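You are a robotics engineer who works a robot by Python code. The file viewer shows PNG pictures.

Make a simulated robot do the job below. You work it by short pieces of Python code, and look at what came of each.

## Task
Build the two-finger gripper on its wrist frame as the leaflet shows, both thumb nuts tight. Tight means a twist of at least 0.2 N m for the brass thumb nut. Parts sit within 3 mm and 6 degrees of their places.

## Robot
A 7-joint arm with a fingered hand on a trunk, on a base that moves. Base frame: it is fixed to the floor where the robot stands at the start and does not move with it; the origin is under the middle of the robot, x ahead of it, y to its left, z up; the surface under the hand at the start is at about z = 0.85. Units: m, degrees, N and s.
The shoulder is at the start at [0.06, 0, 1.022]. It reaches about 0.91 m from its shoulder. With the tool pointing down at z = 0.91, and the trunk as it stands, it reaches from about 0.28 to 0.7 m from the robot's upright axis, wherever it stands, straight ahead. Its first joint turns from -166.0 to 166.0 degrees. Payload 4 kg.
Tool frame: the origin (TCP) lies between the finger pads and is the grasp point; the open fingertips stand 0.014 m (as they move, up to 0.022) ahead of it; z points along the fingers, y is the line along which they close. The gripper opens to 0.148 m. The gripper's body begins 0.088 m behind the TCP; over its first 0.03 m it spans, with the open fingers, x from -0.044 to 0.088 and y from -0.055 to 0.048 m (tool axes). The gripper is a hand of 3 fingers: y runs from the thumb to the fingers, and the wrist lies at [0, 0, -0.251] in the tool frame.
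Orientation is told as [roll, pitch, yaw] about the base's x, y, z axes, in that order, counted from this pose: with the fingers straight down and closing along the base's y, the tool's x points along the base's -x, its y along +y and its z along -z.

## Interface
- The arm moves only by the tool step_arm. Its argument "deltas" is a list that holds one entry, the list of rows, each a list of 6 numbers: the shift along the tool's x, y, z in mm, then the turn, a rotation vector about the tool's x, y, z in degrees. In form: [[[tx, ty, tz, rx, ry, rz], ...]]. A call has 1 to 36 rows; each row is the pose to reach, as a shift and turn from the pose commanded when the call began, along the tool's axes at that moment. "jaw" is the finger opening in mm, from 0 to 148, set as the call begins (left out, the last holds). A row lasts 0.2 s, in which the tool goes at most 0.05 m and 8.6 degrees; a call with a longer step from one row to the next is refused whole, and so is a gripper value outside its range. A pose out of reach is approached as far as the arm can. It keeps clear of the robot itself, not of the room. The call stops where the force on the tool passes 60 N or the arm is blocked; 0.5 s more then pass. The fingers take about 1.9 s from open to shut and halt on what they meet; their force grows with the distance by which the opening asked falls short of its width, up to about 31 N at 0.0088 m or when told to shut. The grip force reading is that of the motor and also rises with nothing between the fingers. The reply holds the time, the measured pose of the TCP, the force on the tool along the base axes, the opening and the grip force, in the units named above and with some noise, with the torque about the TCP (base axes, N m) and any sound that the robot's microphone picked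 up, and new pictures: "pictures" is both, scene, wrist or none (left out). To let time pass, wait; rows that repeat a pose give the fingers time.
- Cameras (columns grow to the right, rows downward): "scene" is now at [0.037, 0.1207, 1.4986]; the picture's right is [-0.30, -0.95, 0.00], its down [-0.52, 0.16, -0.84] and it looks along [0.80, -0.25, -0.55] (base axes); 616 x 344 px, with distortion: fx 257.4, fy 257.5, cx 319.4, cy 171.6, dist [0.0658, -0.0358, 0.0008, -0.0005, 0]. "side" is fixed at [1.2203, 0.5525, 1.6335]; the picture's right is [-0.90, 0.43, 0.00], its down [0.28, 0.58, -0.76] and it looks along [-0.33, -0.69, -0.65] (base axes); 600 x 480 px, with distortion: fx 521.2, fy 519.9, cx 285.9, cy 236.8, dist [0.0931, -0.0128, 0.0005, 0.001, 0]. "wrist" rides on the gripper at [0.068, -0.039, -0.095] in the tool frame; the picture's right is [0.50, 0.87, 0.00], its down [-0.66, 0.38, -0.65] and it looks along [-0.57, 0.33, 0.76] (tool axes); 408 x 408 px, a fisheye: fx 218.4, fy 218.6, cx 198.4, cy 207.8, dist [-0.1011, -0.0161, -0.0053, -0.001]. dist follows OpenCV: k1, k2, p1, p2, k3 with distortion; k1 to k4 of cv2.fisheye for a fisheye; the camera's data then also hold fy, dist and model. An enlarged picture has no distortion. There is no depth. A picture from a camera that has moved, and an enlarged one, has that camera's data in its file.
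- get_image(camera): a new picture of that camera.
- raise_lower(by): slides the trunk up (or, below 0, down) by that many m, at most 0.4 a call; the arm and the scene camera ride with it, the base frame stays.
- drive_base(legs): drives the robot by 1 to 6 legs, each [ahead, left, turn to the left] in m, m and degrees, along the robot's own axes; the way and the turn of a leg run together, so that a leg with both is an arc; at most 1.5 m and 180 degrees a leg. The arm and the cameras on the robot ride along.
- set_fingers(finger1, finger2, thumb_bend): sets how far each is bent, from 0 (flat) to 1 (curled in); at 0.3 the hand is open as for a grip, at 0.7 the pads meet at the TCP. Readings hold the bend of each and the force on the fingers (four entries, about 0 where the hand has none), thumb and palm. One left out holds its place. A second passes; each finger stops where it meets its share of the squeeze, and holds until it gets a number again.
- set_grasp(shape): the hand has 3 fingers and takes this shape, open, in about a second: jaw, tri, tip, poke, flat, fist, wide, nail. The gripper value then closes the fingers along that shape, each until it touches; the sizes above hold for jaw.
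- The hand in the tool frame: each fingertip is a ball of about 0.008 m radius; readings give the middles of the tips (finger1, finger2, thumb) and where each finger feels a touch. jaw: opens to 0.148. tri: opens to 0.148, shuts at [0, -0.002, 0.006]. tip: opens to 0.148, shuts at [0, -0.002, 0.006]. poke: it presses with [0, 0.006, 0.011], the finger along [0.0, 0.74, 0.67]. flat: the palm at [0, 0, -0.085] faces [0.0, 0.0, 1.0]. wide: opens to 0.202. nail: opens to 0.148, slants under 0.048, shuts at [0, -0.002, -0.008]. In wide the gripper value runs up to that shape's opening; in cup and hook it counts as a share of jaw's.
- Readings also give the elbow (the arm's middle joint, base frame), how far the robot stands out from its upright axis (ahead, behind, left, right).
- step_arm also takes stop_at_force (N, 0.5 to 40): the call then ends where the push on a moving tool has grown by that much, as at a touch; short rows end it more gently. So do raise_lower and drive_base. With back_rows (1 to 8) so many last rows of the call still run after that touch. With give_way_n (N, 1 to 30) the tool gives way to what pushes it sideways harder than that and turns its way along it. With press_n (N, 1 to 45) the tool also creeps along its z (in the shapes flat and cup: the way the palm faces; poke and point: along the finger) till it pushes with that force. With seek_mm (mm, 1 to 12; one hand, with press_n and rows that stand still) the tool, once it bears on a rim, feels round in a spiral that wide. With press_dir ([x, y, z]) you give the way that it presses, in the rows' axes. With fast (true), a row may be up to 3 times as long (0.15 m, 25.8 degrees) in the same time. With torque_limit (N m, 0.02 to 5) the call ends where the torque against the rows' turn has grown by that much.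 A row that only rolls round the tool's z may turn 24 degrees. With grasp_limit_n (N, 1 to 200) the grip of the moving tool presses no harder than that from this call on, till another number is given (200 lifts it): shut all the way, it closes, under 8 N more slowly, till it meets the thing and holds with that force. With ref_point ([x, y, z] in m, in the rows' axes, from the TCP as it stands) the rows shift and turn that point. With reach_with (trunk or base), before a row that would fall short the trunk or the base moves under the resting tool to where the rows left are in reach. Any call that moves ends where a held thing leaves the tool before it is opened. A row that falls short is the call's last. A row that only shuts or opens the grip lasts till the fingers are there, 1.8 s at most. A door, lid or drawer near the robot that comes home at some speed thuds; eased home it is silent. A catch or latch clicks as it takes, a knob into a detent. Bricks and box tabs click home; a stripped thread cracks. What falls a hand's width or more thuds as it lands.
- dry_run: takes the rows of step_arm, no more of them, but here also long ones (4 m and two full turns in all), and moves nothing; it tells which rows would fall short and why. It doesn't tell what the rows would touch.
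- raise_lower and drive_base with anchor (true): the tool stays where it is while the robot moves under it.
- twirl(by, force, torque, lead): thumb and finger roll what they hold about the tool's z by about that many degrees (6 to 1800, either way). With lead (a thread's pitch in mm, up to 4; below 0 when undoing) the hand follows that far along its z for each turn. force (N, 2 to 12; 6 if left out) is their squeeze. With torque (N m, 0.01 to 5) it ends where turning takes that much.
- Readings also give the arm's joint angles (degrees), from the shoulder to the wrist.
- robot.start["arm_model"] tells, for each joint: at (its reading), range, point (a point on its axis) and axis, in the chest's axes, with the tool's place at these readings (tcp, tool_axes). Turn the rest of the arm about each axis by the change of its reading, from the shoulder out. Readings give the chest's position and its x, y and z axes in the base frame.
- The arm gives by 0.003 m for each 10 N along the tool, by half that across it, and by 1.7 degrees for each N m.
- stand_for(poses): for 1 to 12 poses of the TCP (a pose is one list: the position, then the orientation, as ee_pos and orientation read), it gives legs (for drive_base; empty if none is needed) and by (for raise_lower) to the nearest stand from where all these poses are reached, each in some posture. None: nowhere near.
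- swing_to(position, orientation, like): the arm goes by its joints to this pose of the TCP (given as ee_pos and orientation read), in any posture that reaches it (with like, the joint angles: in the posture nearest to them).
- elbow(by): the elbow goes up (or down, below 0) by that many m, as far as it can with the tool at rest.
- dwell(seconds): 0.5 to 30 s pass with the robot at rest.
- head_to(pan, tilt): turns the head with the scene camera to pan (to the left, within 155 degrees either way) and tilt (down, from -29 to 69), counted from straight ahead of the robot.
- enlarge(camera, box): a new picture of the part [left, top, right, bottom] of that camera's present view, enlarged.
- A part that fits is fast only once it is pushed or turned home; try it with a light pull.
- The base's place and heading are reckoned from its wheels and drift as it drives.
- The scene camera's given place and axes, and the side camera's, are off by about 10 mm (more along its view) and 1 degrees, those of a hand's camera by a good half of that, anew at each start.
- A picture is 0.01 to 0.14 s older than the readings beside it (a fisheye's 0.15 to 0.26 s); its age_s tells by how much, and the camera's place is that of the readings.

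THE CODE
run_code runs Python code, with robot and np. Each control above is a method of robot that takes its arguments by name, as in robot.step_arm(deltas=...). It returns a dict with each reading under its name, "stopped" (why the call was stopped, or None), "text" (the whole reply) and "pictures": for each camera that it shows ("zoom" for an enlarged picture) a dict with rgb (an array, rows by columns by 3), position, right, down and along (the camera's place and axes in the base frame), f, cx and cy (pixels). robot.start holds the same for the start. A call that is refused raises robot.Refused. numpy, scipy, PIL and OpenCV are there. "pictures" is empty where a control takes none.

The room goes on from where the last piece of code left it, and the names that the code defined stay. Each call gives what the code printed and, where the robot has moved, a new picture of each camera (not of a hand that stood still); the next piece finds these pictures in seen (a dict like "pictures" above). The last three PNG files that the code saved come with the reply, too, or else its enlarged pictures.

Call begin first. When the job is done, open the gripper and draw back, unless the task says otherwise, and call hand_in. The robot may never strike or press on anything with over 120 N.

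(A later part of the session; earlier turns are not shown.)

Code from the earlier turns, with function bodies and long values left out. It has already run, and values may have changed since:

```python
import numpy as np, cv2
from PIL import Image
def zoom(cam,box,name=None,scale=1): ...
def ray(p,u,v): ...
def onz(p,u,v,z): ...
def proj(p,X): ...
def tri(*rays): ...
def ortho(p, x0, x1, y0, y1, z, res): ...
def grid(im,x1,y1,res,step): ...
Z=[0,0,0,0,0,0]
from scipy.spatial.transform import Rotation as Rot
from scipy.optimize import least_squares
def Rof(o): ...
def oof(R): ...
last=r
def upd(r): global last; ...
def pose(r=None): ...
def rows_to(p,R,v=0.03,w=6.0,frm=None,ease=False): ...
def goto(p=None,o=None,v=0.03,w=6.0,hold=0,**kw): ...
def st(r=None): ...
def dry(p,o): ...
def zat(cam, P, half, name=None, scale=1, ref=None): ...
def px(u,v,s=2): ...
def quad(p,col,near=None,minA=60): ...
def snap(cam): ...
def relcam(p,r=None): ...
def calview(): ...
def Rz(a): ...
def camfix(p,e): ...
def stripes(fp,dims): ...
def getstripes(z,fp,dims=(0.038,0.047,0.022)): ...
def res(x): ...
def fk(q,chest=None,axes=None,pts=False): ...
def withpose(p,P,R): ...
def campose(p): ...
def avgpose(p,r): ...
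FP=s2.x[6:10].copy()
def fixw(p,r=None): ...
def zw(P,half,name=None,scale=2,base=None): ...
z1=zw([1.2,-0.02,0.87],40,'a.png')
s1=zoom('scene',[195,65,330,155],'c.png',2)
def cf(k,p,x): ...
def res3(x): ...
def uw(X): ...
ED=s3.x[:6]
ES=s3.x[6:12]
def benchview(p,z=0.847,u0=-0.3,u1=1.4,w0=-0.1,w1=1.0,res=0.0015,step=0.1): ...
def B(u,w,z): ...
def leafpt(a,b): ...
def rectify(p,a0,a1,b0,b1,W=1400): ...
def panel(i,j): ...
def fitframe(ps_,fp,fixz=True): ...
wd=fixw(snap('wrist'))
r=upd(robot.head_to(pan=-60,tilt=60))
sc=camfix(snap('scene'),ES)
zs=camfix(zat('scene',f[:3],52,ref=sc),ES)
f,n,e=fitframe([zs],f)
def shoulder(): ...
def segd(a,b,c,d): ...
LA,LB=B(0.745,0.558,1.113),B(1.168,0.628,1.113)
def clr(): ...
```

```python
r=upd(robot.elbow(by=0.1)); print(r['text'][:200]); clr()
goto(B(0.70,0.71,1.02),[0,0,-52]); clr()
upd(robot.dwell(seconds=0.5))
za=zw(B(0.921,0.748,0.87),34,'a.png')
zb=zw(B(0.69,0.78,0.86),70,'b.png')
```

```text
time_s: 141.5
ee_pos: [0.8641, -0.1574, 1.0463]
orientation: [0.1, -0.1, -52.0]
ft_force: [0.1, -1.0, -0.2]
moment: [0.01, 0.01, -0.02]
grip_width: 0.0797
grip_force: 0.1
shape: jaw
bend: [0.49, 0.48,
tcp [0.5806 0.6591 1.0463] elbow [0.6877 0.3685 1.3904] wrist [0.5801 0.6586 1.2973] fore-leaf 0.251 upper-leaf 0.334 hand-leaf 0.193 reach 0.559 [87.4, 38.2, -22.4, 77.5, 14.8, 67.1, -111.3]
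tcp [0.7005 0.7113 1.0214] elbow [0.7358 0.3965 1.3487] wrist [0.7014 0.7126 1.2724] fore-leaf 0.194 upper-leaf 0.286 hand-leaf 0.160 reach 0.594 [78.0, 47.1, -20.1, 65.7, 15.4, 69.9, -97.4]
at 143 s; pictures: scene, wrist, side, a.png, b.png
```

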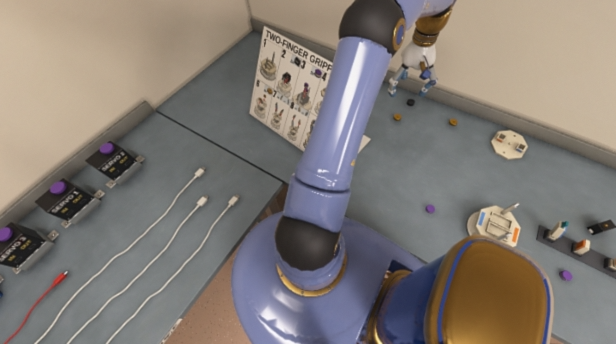

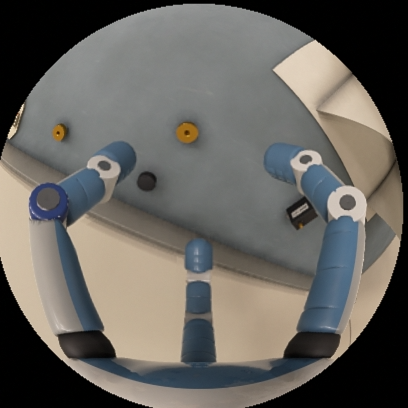

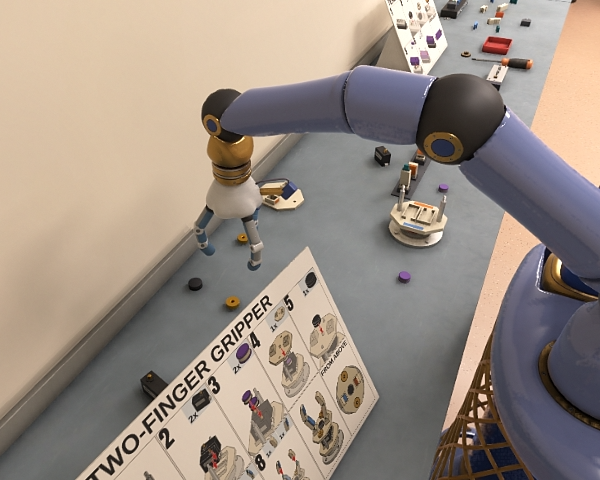

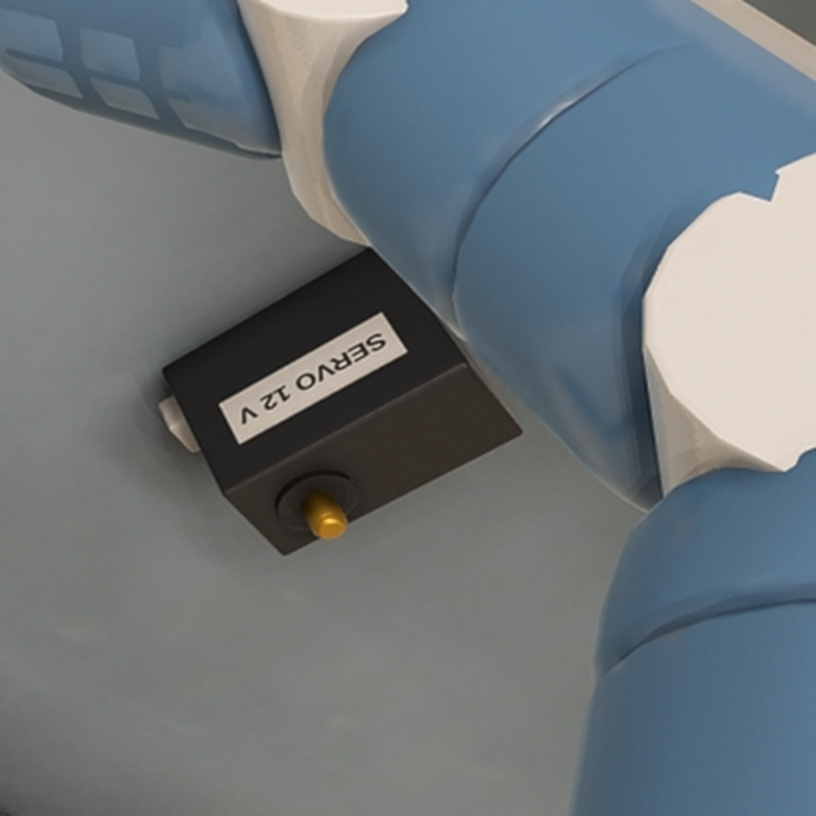

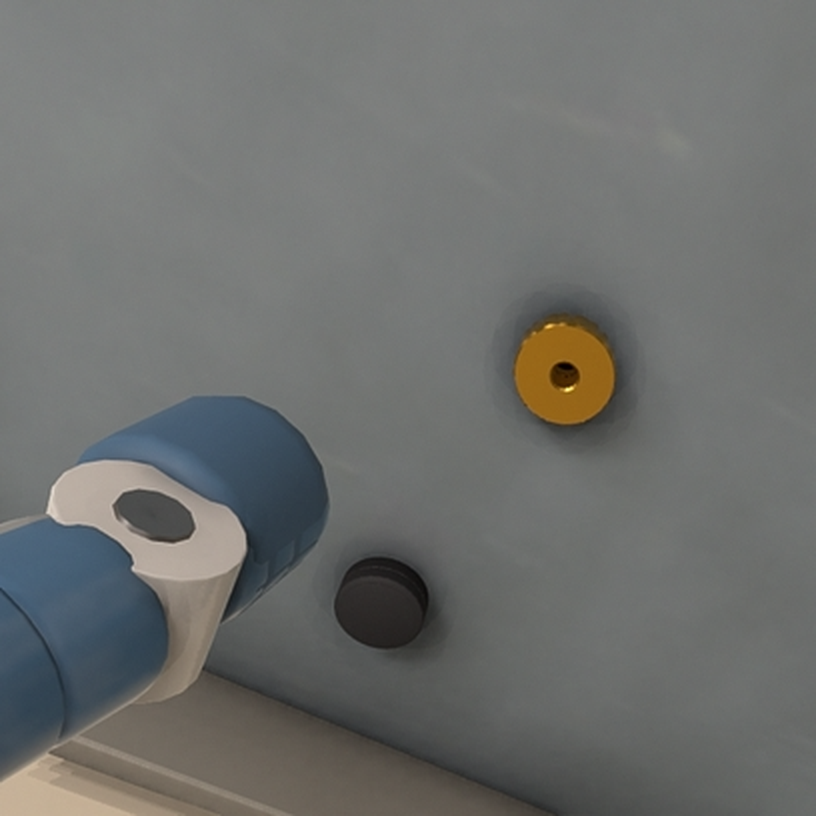

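```python
def tilted(yaw,deg,P):
    d=np.array(P)-shoulder(); d[2]=0; d/=np.linalg.norm(d)
    return Rot.from_rotvec(-np.cross([0,0,1],d)*deg,degrees=True).as_matrix()@Rof([0,0,yaw])
S2=B(0.921,0.748,0.87)
Rg=tilted(-52,9,S2)
goto(B(0.80,0.745,1.0),Rg,v=0.02); clr()
goto(B(0.915,0.745,0.99),Rg,v=0.02); clr()
upd(robot.dwell(seconds=0.5))
za2=zw(S2,40,'a.png')
```

```text
tcp [0.7985 0.7444 0.9994] elbow [0.7723 0.3993 1.3387] wrist [0.7848 0.709  1.2475] fore-leaf 0.170 upper-leaf 0.277 hand-leaf 0.159 reach 0.593 [71.0, 49.3, -17.7, 65.6, 17.8, 58.9, -89.9]
tcp [0.9164 0.7448 0.9908] elbow [0.8205 0.3985 1.3071] wrist [0.9028 0.7076 1.2387] fore-leaf 0.150 upper-leaf 0.258 hand-leaf 0.138 reach 0.620 [62.0, 56.1, -17.5, 53.9, 16.5, 62.8, -77.1]
at 147 s; pictures: scene, wrist, side, a.png
```

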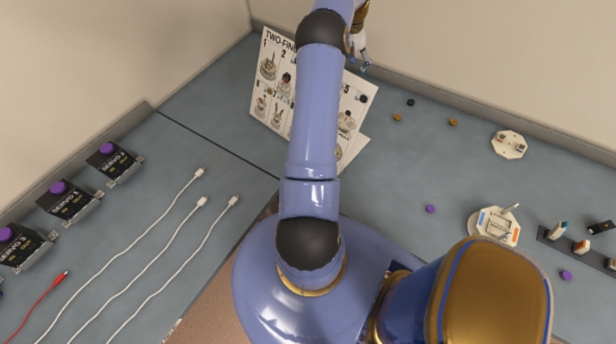

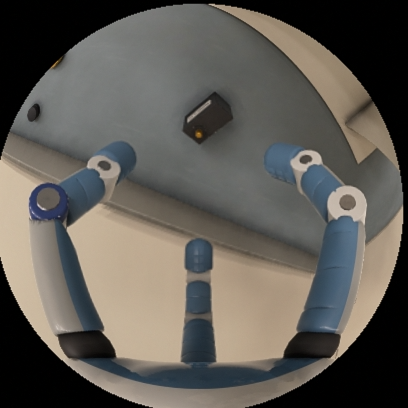

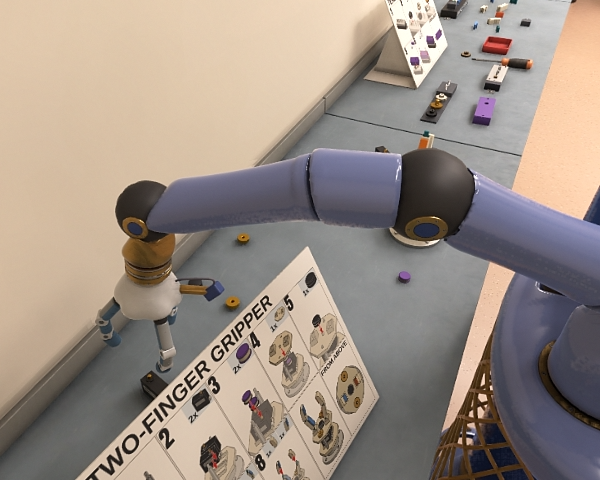

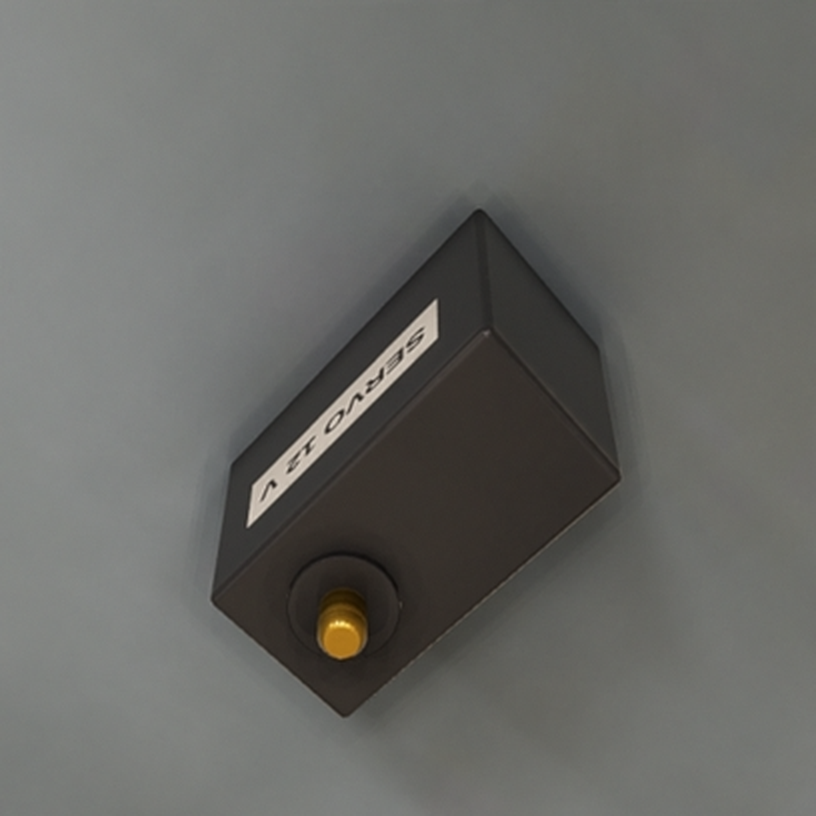

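```python
def fitpts(obs,model,x0,**kw):
    # obs: list of (cam, key, uv); model(x)-> dict key->3D
    def rs(x):
        M=model(x); return np.concatenate([proj(p,M[k])[0]-uv for p,k,uv in obs])
    s=least_squares(rs,x0,x_scale='jac',loss='soft_l1',**kw); return s
def servo_pts(x,L,Wd,H):
    M={}
    for a in (1,-1):
        for b in (1,-1):
            for c in (0,1): M[(a,b,c)]=np.array([a*L/2,b*Wd/2,c*H])
    return M
def m_s(x):
    M=servo_pts(x,*x[4:7]); M['sh']=np.array([x[7],0,x[8]])
    return {k:Rz(x[3])@v+x[:3] for k,v in M.items()}
ob=[(za2,(1,-1,1),px(209,603)),(za2,(-1,-1,1),px(489,329)),(za2,(-1,1,1),px(623,479)),(za2,(1,1,1),px(345,720)),(za2,(-1,-1,0),px(479,206)),(za2,(1,-1,0),px(231,465)),(za2,(-1,1,0),px(599,348)),(za2,'sh',px(342,641)),
(za,(1,-1,1),px(223,493)),(za,(-1,-1,1),px(469,365)),(za,(-1,1,1),px(524,433)),(za,(1,1,1),px(284,557)),(za,(1,-1,0),px(161,370)),(za,(-1,-1,0),px(371,247)),(za,'sh',px(331,526))]
s=fitpts(ob,m_s,np.r_[B(0.921,0.748,0.847),-60,0.04,0.02,0.036,0.01,0.045]); print(s.x,uw(s.x[:3]),s.fun.round(1))
```

```text
[  1.1898  -0.0157   0.8468 -66.1499   0.0457   0.0234   0.0357   0.0111
   0.044 ] [0.924  0.7497 0.8468] [ 0.4  0.2 -0.8  0.1 -0.6  0.9 -0.5  0.4  0.1  0.2  0.   0.8  0.1  0.2
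 -0.3 -0.2  0.2  0.3 -0.2 -1.5  0.6 -0.5  0.2 -1.   0.3 -2.1  5.7 -5.2
  0.1  0.2]
at 147 s; pictures: none, as the robot has not moved
```

```python
def est():
    return avgpose(snap('wrist'),last)
def goto(p=None,o=None,v=0.03,w=6.0,hold=0,**kw):
    p0,Ra=est()
    p=p0 if p is None else np.array(p,float)
    R=Ra if o is None else (Rof(o) if np.ndim(o)==1 else o)
    while True:
        rows=rows_to(p,R,v,w,frm=(p0,Ra))
        more=len(rows)+hold>36
        rr=rows[:30] if more else rows+[rows[-1]]*hold
        r=upd(robot.step_arm(deltas=[rr],**kw))
        if r.get('stopped') or not more: return r
        p0,Ra=est()
def rel(d,n=1,rot=(0,0,0),hold=0,**kw):
    # shift d (base axes, m), rot (base axes, deg) in n rows
    R=pose()[1]; t=R.T@np.array(d,float)*1000; rv=R.T@np.array(rot,float)
    rows=[[*map(float,t*k/n),*map(float,rv*k/n)] for k in range(1,n+1)]
    return upd(robot.step_arm(deltas=[rows+[rows[-1]]*hold],**kw))
def grip(j,n=2,**kw):
    r=upd(robot.step_arm(deltas=[[Z]*n],jaw=j,**kw)); return r
def fing(r=None):
    r=r or last
    print('w',r['grip_width'],'gf',r['grip_force'],'ff',r['finger forces'],'tips',(np.array(r['fingertips'])*1000).round(1).tolist(),'bend',r['bend'],[l for l in r['text'].split('\n') if 'touch' in l or 'sound' in l or 'heard' in l or 'mean' in l])
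SV=s.x[:4].copy()
Rg=tilted(SV[3],8,SV[:3])
ydir=Rz(SV[3])@[0,1,0]
tipc=SV[:3]+[0,0,0.025]+ydir*0.0066
Pg=tipc-Rg[:,2]*0.006
grip(60)
goto(Pg-Rg[:,2]*0.06,Rg,v=0.015); clr()
goto(Pg-Rg[:,2]*0.03,Rg,v=0.01,stop_at_force=5); clr(); st()
```

```text
tcp [0.9248 0.7435 0.9377] elbow [0.8353 0.4084 1.2762] wrist [0.9135 0.7103 1.1863] fore-leaf 0.107 upper-leaf 0.230 hand-leaf 0.131 reach 0.621 [60.4, 61.4, -19.1, 53.7, 19.3, 59.4, -63.2]
tcp [0.9289 0.7472 0.9056] elbow [0.8349 0.4182 1.2529] wrist [0.9146 0.7155 1.1542] fore-leaf 0.081 upper-leaf 0.207 hand-leaf 0.132 reach 0.626 [61.0, 65.1, -18.2, 51.6, 19.8, 57.7, -63.2]
t 151.5 pos [1.1921, -0.0107, 0.9056] ori [5.0, -6.2, -66.5] F [0.0, 0.6, 0.2] M [0.02, -0.03, -0.01] w 0.0598 gf 0.0 q [61.0, 65.1, -18.2, 51.6, 19.8, 57.7, -63.2]
at 151 s; pictures: scene, wrist, side
```

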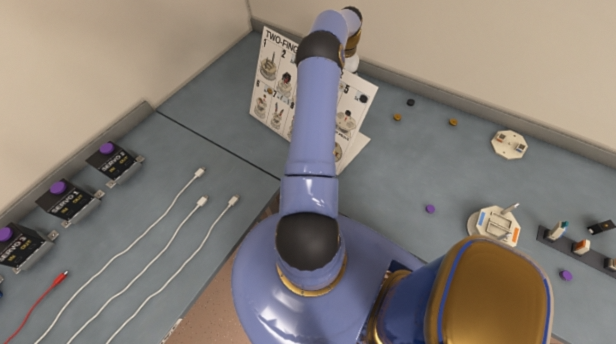

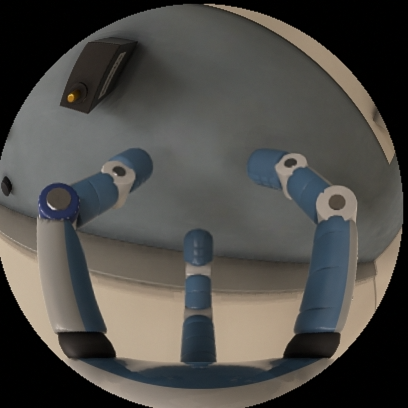

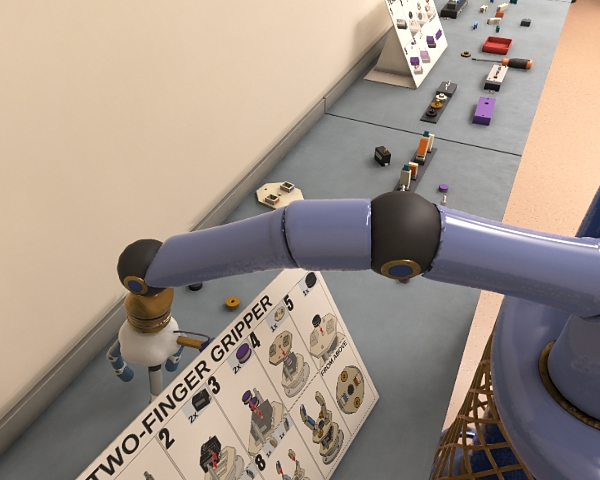

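```python
w=fixw(snap('wrist')); print(last['text'])
print(proj(w,SV[:3]+[0,0,0.036]), uw(onz(w,71,97,0.891)), uw(onz(w,7,186,0.86)))
z=zw(onz(w,98,72,0.87),50,'a.png')
zoom('side',[90,280,260,420],'b.png',1.5)
zoom('scene',[320,20,470,140],'c.png',2);
```

```text
time_s: 151.5
ee_pos: [1.1921, -0.0107, 0.9056]
orientation: [5.0, -6.2, -66.5]
ft_force: [0.0, 0.6, 0.2]
moment: [0.02, -0.03, -0.01]
grip_width: 0.0598
grip_force: 0.0
shape: jaw
bend: [0.54, 0.54, 0.54]
finger forces: [0.0, 0.0, 0.0, 0.1, 0.0, 0.0]
fingertips: [[0.0331, 0.0189, 0.0057], [-0.0329, 0.019, 0.0063], [0.0, -0.0381, 0.0057]]
joint angles: [61.0, 65.1, -18.2, 51.6, 19.8, 57.7, -63.2]
elbow: [0.9144, 0.1892, 1.2529]
joints allow a turn about the tool's z of: [250.0, -120.0]
trunk travel left (down, up): [-0.582, 0.008]
robot x, y, heading: [0.5777, 0.2837, 37.8]
stands out: [0.357, 0.349, 0.317, 0.682]
chest position: [0.5764, 0.2881, 1.1483]
chest axes: [[0.7875, 0.6164, -0.0001], [-0.6164, 0.7875, 0.0], [0.0001, 0.0, 1.0]]
head pan, tilt: [-59.9, 60.0]
[[189.5032 180.9749]] [0.8483 0.699  0.891 ] [0.7003 0.8206 0.86  ]
at 151 s; pictures: a.png, b.png, c.png
```

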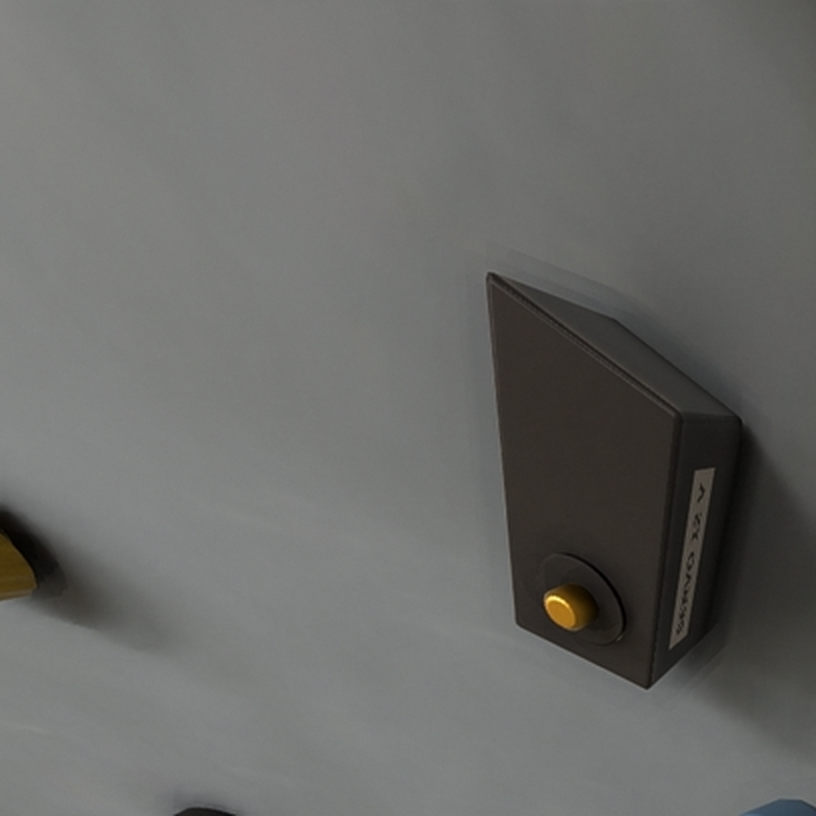

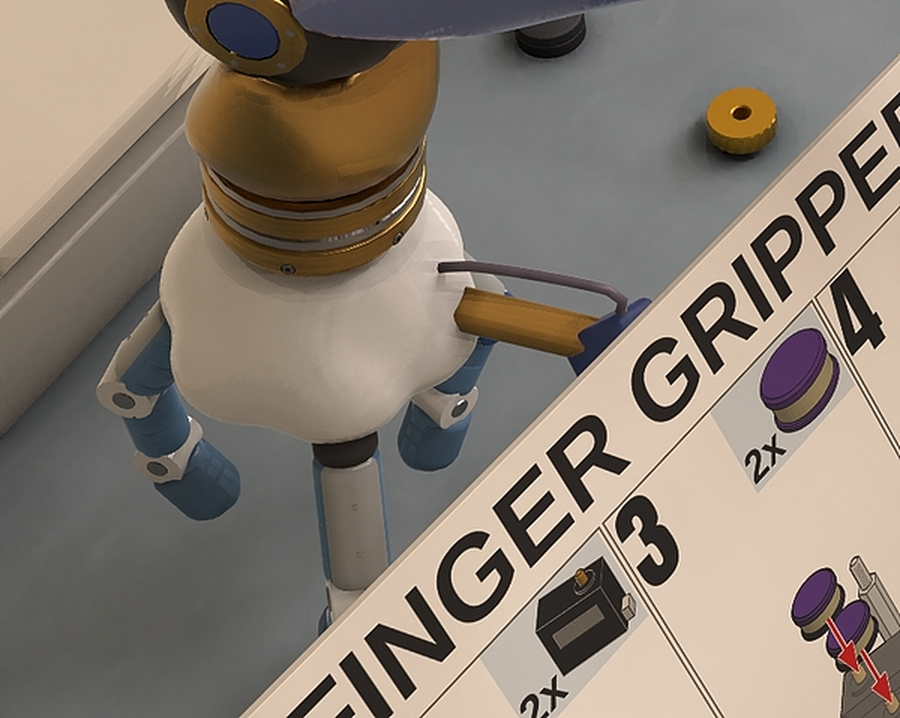

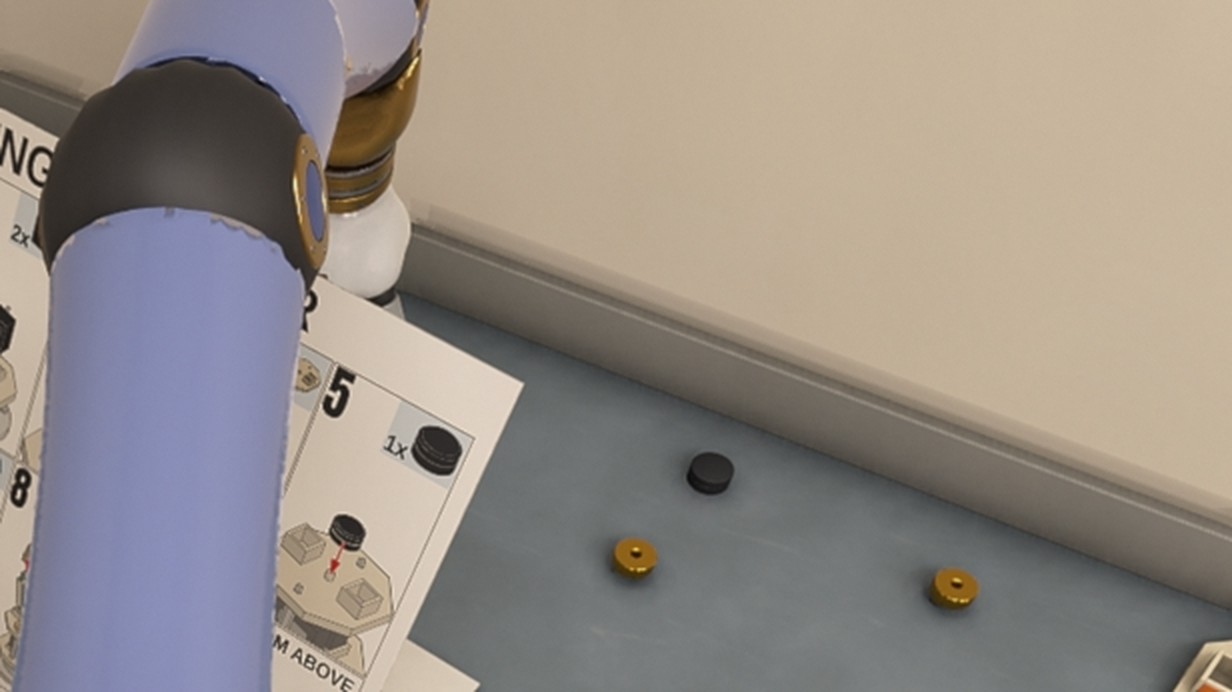

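```python
def m_s2(x,L=0.0455,Wd=0.0233,H=0.0357):
    M=servo_pts(x,L,Wd,H); M['sh']=np.array([0.0111,0,0.044])
    return {k:Rz(x[3])@v+x[:3] for k,v in M.items()}
ob=[(z,(-1,-1,1),px(487,270)),(z,(-1,1,1),px(680,415)),(z,(1,1,1),px(650,690)),(z,(1,-1,1),px(516,625)),(z,(-1,1,0),px(743,417)),(z,'sh',px(560,609))]
s=fitpts(ob,m_s2,np.r_[B(0.85,0.69,0.847),-80]); print(s.x,uw(s.x[:3]),s.fun.round(1))
SV=s.x.copy()
def wire(p,segs,col=(0,255,0),scale=2,im=None):
    if im is None: im=cv2.resize(p['rgb'],None,fx=scale,fy=scale,interpolation=cv2.INTER_CUBIC)
    for a,b in segs:
        P=np.linspace(a,b,6); uv=(proj(p,P)+0.5)*scale-0.5
        cv2.polylines(im,[np.round(uv*16).astype(np.int32)],False,col,1,cv2.LINE_AA,4)
    return im
def box(lo,hi):
    c=[np.array([x,y,z]) for x in (lo[0],hi[0]) for y in (lo[1],hi[1]) for z in (lo[2],hi[2])]
    return [(c[i],c[j]) for i in range(8) for j in range(i+1,8) if bin(i^j).count('1')==1]
def circ(c,r,n=24):
    P=[np.array(c)+r*np.array([np.cos(a),np.sin(a),0]) for a in np.linspace(0,2*np.pi,n+1)]; return list(zip(P[:-1],P[1:]))
def place(segs,P,R): 
    if np.ndim(R)==0: R=Rz(R)
    return [(R@a+P,R@b+P) for a,b in segs]
SERVO=box([-0.02275,-0.01165,0],[0.02275,0.01165,0.0357])+circ([0.0111,0,0.044],0.002)
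def save(im,n): Image.fromarray(im).save(n)
rel([0,0,0.05],3); clr()
upd(robot.dwell(seconds=1))
z2=zw(SV[:3]+[0,0,0.02],60)
save(wire(z2,place(SERVO,SV[:3],SV[3])),'a.png')
w=fixw(snap('wrist')); save(benchview(w,0.847,0.65,1.1,0.5,0.92,0.0005,0.05),'b.png')
```

```text
[  1.0947  -0.0134   0.8459 -67.0272] [0.8508 0.689  0.8459] [-0.2 -0.2  0.  -0.4 -1.2 -0.3  0.2 -0.5 -0.1  1.   1.4  1.2]
tcp [0.9309 0.7471 0.9567] elbow [0.8315 0.4094 1.2779] wrist [0.9166 0.7154 1.2053] fore-leaf 0.121 upper-leaf 0.230 hand-leaf 0.137 reach 0.629 [61.0, 61.4, -18.7, 50.0, 18.7, 63.0, -62.3]
at 153 s; pictures: scene, wrist, side, a.png, b.png
```

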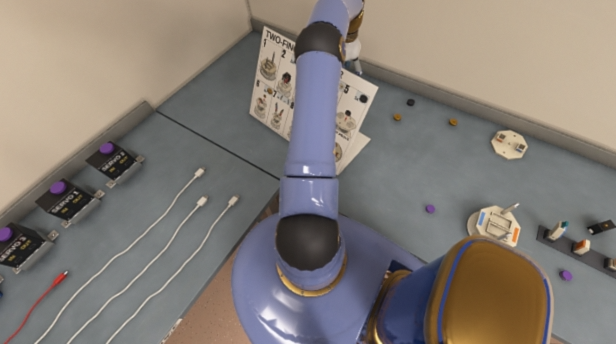

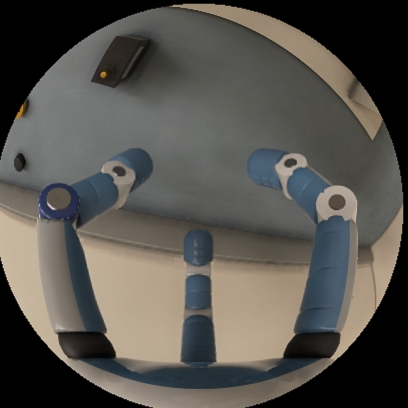

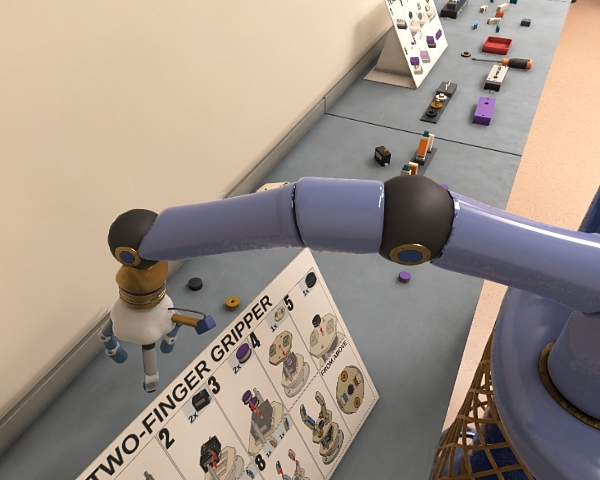

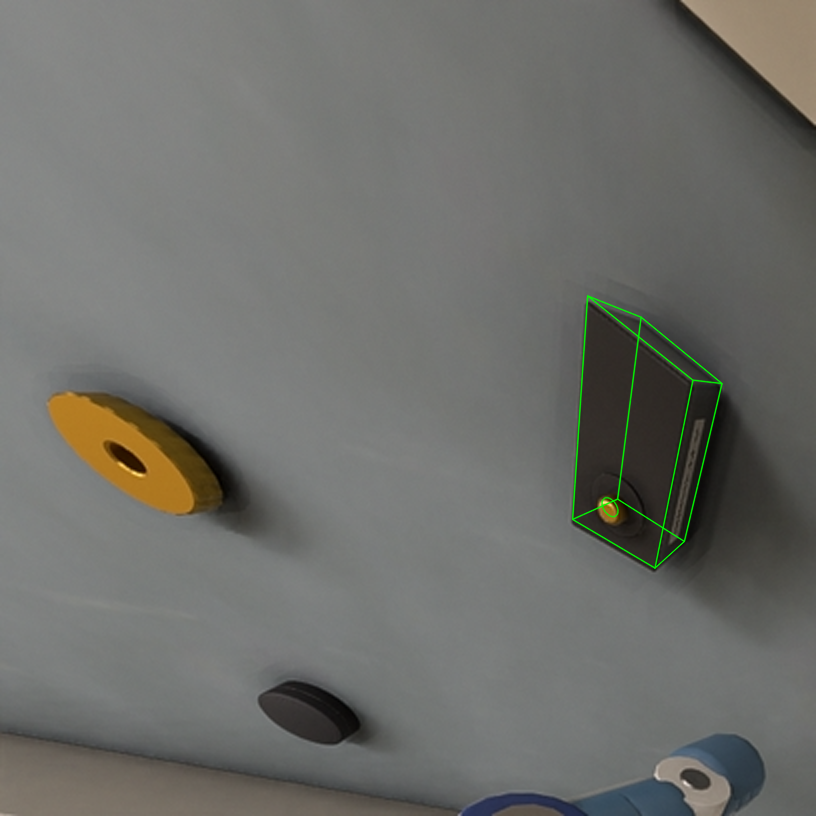

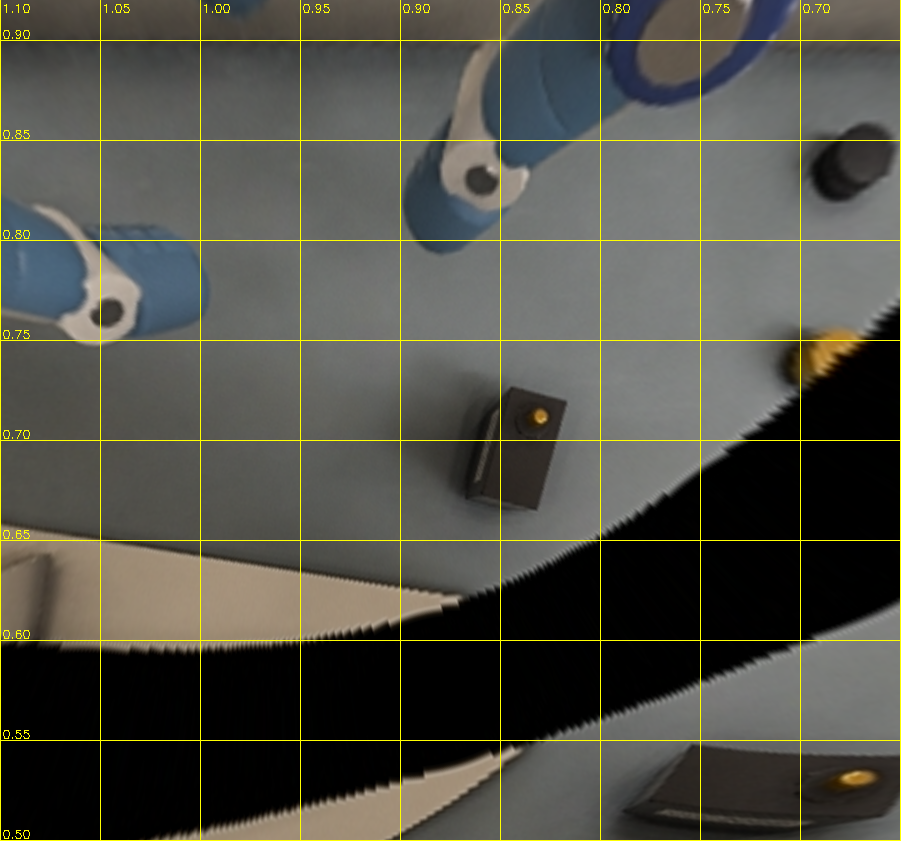

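```python
s1c=camfix(s1,ES)
def plane(p,a,b):
    o,d1=ray(p,*a); _,d2=ray(p,*b); n=np.cross(d1,d2); n/=np.linalg.norm(n); return n,n@o
def line3(pl1,pl2,z): return np.linalg.solve([pl1[0],pl2[0],[0,0,1]],[pl1[1],pl2[1],z])
p1=plane(s1c,px(313,405),px(221,270)); p2=plane(z1,px(415,103),px(628,375))
for z_ in (0.85,0.91,0.97,1.05): print(uw(line3(p1,p2,z_)))
print(uw(onz(s1c,*px(327,428),0.85)))
# knuckles in tool frame from the present wrist picture: they lie in the finger's radial plane
w=fixw(snap('wrist'))
def intool(p):
    q=dict(p); q['position']=p['R'].T@(p['position']-p['tcp'])
    for k in ('right','down','along'): q[k]=p['R'].T@p[k]
    return q
wt=intool(w)
for uv in [(59,201),(121,172)]:
    o,d=ray(wt,*uv); print('thumb',o+d*(0.011-o[0])/d[0])
# side view of the thumb plane
ys=np.arange(-0.11,0.03,0.0002); zs_=np.arange(-0.11,0.03,0.0002)
ZZ,YY=np.meshgrid(zs_,ys,indexing='ij'); P=np.stack([np.zeros(ZZ.size),YY.ravel(),ZZ.ravel()],1)
uv=proj(wt,P).astype(np.float32).reshape(*ZZ.shape,2)
im=cv2.remap(np.ascontiguousarray(w['rgb']),uv[...,0],uv[...,1],cv2.INTER_CUBIC)
for k in range(0,700,50):
    cv2.line(im,(k,0),(k,700),(255,255,0));cv2.line(im,(0,k),(700,k),(255,255,0)); cv2.putText(im,'%d'%(k/5-110),(k+2,12),0,0.4,(255,255,0));cv2.putText(im,'%d'%(k/5-110),(2,k-2),0,0.4,(255,255,0))
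save(im,'a.png')
```

```text
[0.8502 0.6051 0.85  ]
[0.8498 0.5859 0.91  ]
[0.8493 0.5667 0.97  ]
[0.8487 0.5412 1.05  ]
[0.8414 0.5985 0.85  ]
thumb [ 0.011  -0.0606 -0.044 ]
thumb [ 0.011  -0.0448 -0.0153]
at 153 s; pictures: a.png
```

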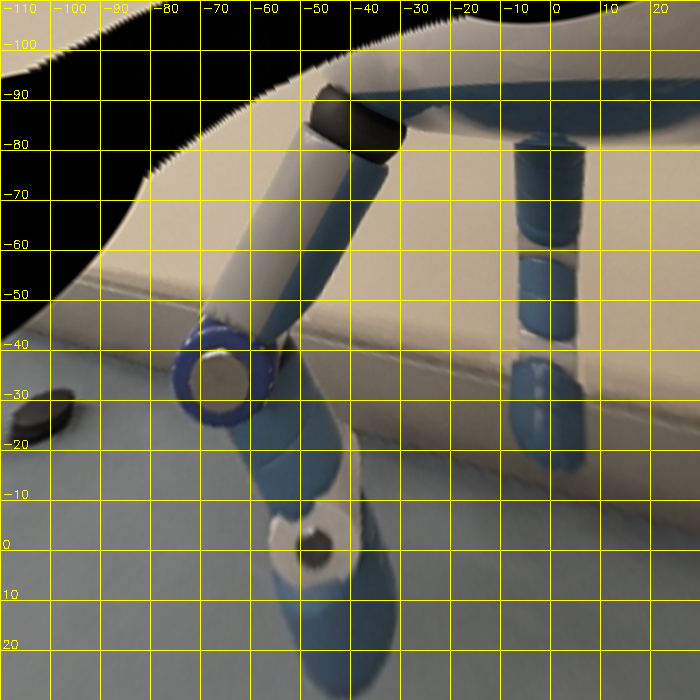

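```python
ydir=Rz(SV[3])@[0,1,0]; psi=SV[3]+60
Pg=np.r_[SV[:2],0.8465+0.025+0.006]-ydir*0.0066
goto(B(0.90,0.735,0.96),[0,0,psi],v=0.02); clr()
goto(Pg+[0,0,0.07],[0,0,psi],v=0.015); clr()
goto(Pg+[0,0,0.035],[0,0,psi],v=0.01,stop_at_force=5); clr(); upd(robot.dwell(seconds=0.5))
z2=zw(SV[:3]+[0,0,0.02],70)
save(wire(z2,place(SERVO,SV[:3],SV[3])),'a.png')
```

```text
tcp [0.898  0.7348 0.9601] elbow [0.8068 0.4282 1.2622] wrist [0.899  0.7339 1.2111] fore-leaf 0.123 upper-leaf 0.203 hand-leaf 0.149 reach 0.641 [67.8, 63.5, -8.1, 42.7, 7.4, 73.9, -118.2]
tcp [0.8455 0.6886 0.9459] elbow [0.7871 0.4013 1.3323] wrist [0.8458 0.6883 1.1969] fore-leaf 0.125 upper-leaf 0.272 hand-leaf 0.112 reach 0.580 [68.9, 50.8, -9.6, 71.0, 8.6, 58.8, -124.7]
tcp [0.845  0.6867 0.9136] elbow [0.7886 0.4049 1.3181] wrist [0.8457 0.6867 1.1646] fore-leaf 0.100 upper-leaf 0.259 hand-leaf 0.111 reach 0.576 [69.0, 53.6, -9.1, 71.9, 8.8, 55.2, -124.3]
at 160 s; pictures: scene, wrist, side, a.png
```

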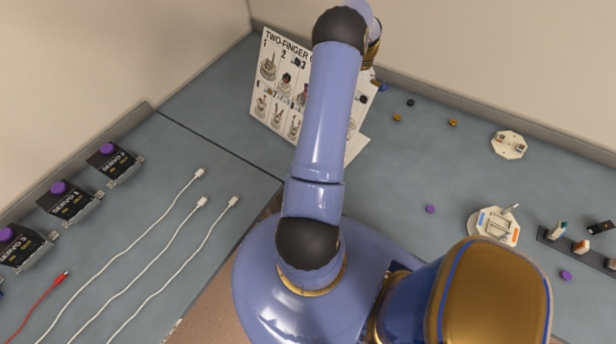

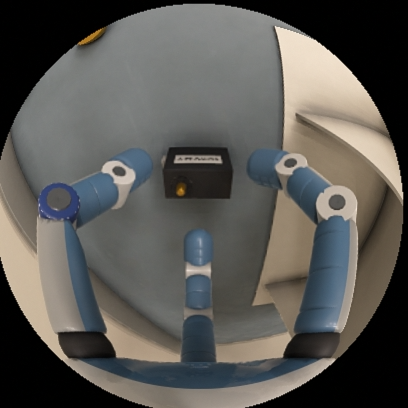

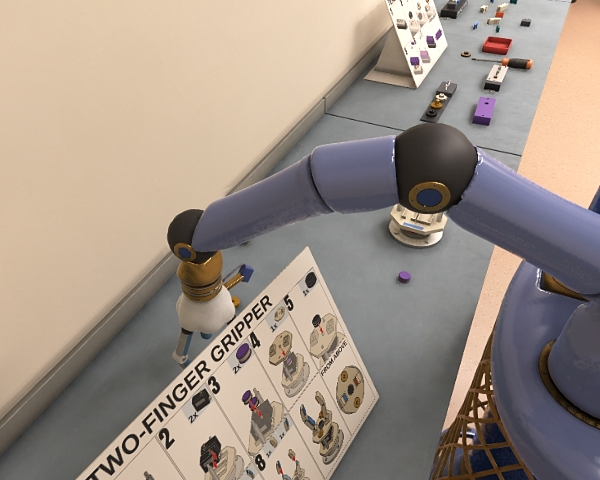

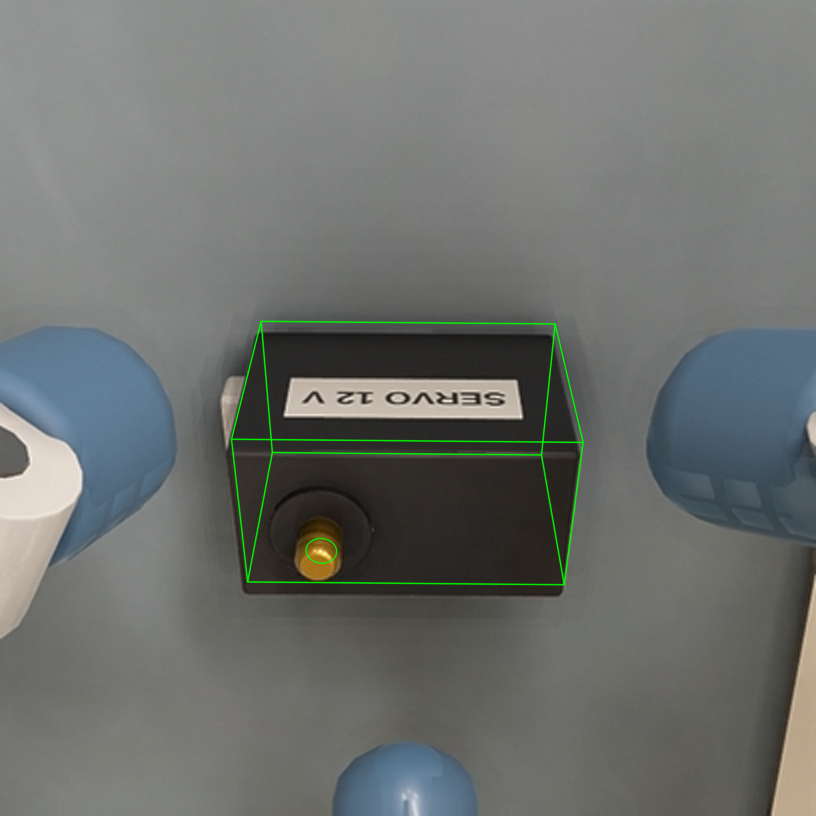

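```python
goto(Pg+ydir*0.001,[0,0,psi],v=0.008,stop_at_force=5); clr(); st()
grip(0,6,grasp_limit_n=15); fing(); st()
z2=zw(SV[:3]+[0,0,0.02],90,'a.png')
```

```text
tcp [0.8447 0.6883 0.8768] elbow [0.7916 0.4166 1.2981] wrist [0.8453 0.6883 1.1278] fore-leaf 0.074 upper-leaf 0.236 hand-leaf 0.112 reach 0.578 [69.4, 57.4, -8.5, 71.5, 9.0, 51.8, -124.4]
t 161.5 pos [1.0895, -0.0166, 0.8768] ori [-0.1, 0.1, -7.2] F [-0.1, 0.6, 0.0] M [0.02, -0.02, 0.0] w 0.0598 gf 0.1 q [69.4, 57.4, -8.5, 71.5, 9.0, 51.8, -124.4]
w 0.0284 gf 14.7 ff [7.9, 18.7, 0.0, 0.0, 10.8, 0.0] tips [[13.3, 6.7, 2.9], [-22.2, 12.7, 5.6], [0.4, -15.8, 3.8]] bend [0.68, 0.6, 0.64] ['mean force: [-0.08, -0.02, 0.03]', 'touch: [[0.0075, 0.0089, 0.0065], [-0.019, 0.0101, 0.0065], [-0.0043, -0.0141, 0.0043]]']
t 164.0 pos [1.0896, -0.0165, 0.8772] ori [-0.1, 0.1, -7.2] F [0.2, 0.2, -0.1] M [0.01, 0.01, -0.01] w 0.0284 gf 14.7 q [69.4, 57.3, -8.5, 71.6, 9.0, 51.7, -124.4]
at 164 s; pictures: scene, wrist, side, a.png
```

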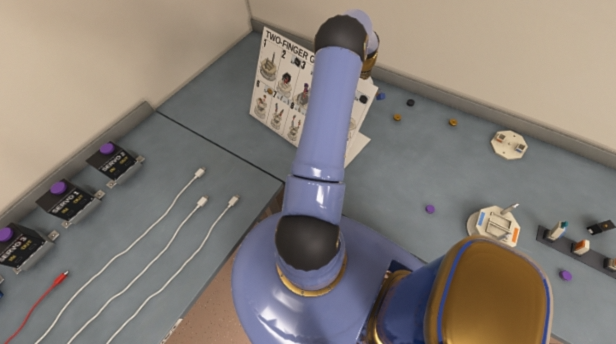

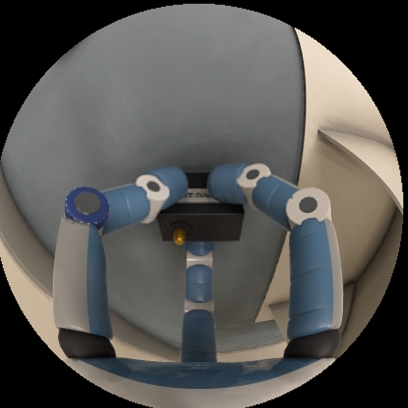

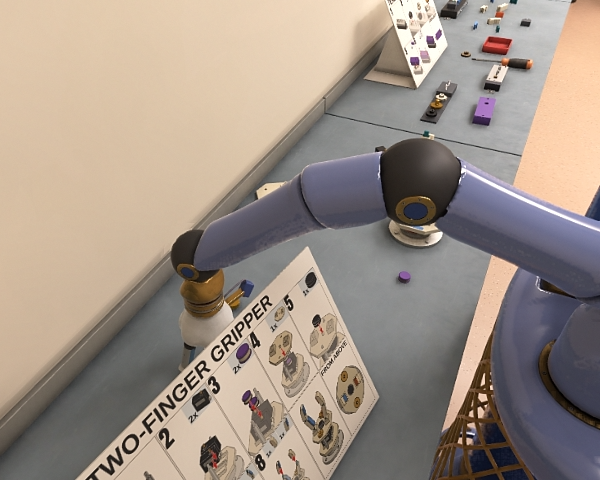

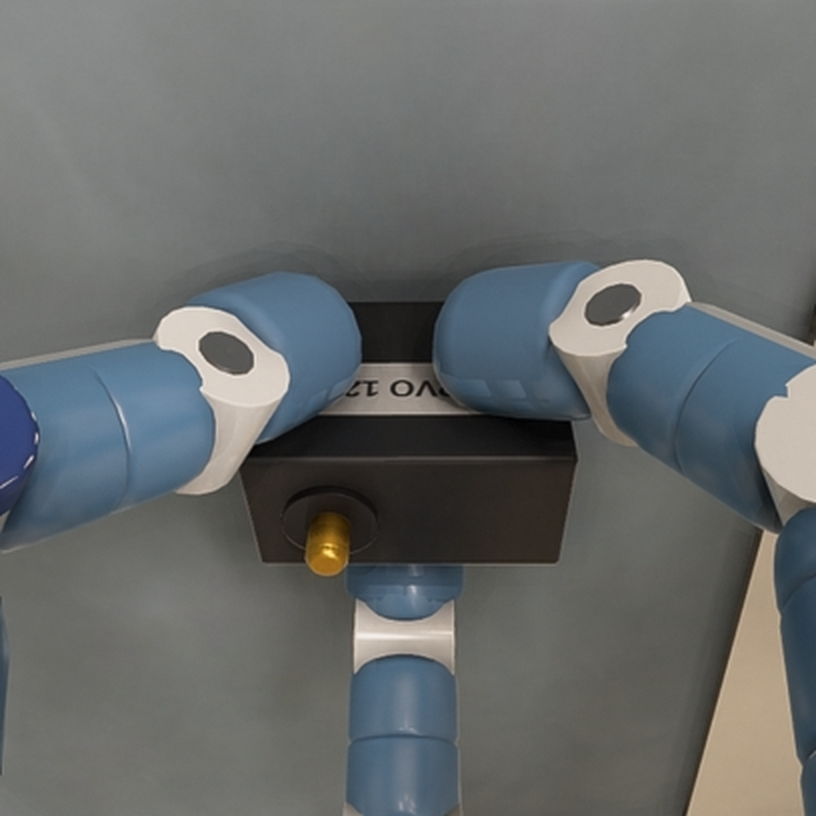

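```python
rel([0,0,0.04],5); clr(); fing()
goto(B(0.80,0.70,0.96),None,v=0.015); clr()
goto(B(0.60,0.66,0.96),None,v=0.02); clr(); fing()
upd(robot.dwell(seconds=2)); print(last['mean force'])
z2=fixw(zoom('wrist',[140,150,260,270],'a.png',2))
zd=camfix(zat('side',pose()[0],50,'b.png',1.5),ED)
```

```text
tcp [0.8444 0.688  0.9165] elbow [0.7885 0.4047 1.3211] wrist [0.845  0.688  1.1675] fore-leaf 0.103 upper-leaf 0.262 hand-leaf 0.112 reach 0.577 [69.3, 53.4, -8.7, 71.5, 8.3, 55.8, -124.0]
w 0.0274 gf 15.1 ff [7.7, 17.2, 0.1, 0.1, 9.4, 0.1] tips [[12.5, 3.1, 2.2], [-22.1, 13.3, 5.7], [0.4, -15.8, 3.8]] bend [0.7, 0.61, 0.64] ['touch: [[0.0075, 0.0045, 0.0065], [-0.0166, 0.0101, 0.0059], [-0.0042, -0.0127, 0.0038]]']
tcp [0.7987 0.6987 0.959 ] elbow [0.7596 0.4012 1.3367] wrist [0.7993 0.6987 1.21  ] fore-leaf 0.141 upper-leaf 0.274 hand-leaf 0.130 reach 0.580 [74.0, 50.0, -8.9, 70.1, 7.7, 60.5, -128.3]
tcp [0.5999 0.6612 0.959 ] elbow [0.6713 0.3876 1.3685] wrist [0.5999 0.6612 1.21  ] fore-leaf 0.190 upper-leaf 0.313 hand-leaf 0.178 reach 0.542 [93.1, 43.0, -9.7, 83.3, 8.1, 54.4, -149.8]
w 0.027 gf 14.7 ff [7.2, 16.6, 0.0, 0.0, 9.4, 0.0] tips [[12.0, -0.1, 0.3], [-21.7, 13.6, 6.9], [0.6, -14.5, 3.2]] bend [0.71, 0.6, 0.64] ['touch: [[0.0069, 0.0025, 0.0044], [-0.0174, 0.0109, 0.0068], [-0.0038, -0.0118, 0.0036]]']
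[0.24, 0.22, -0.48]
at 172 s; pictures: scene, wrist, side, a.png, b.png
```

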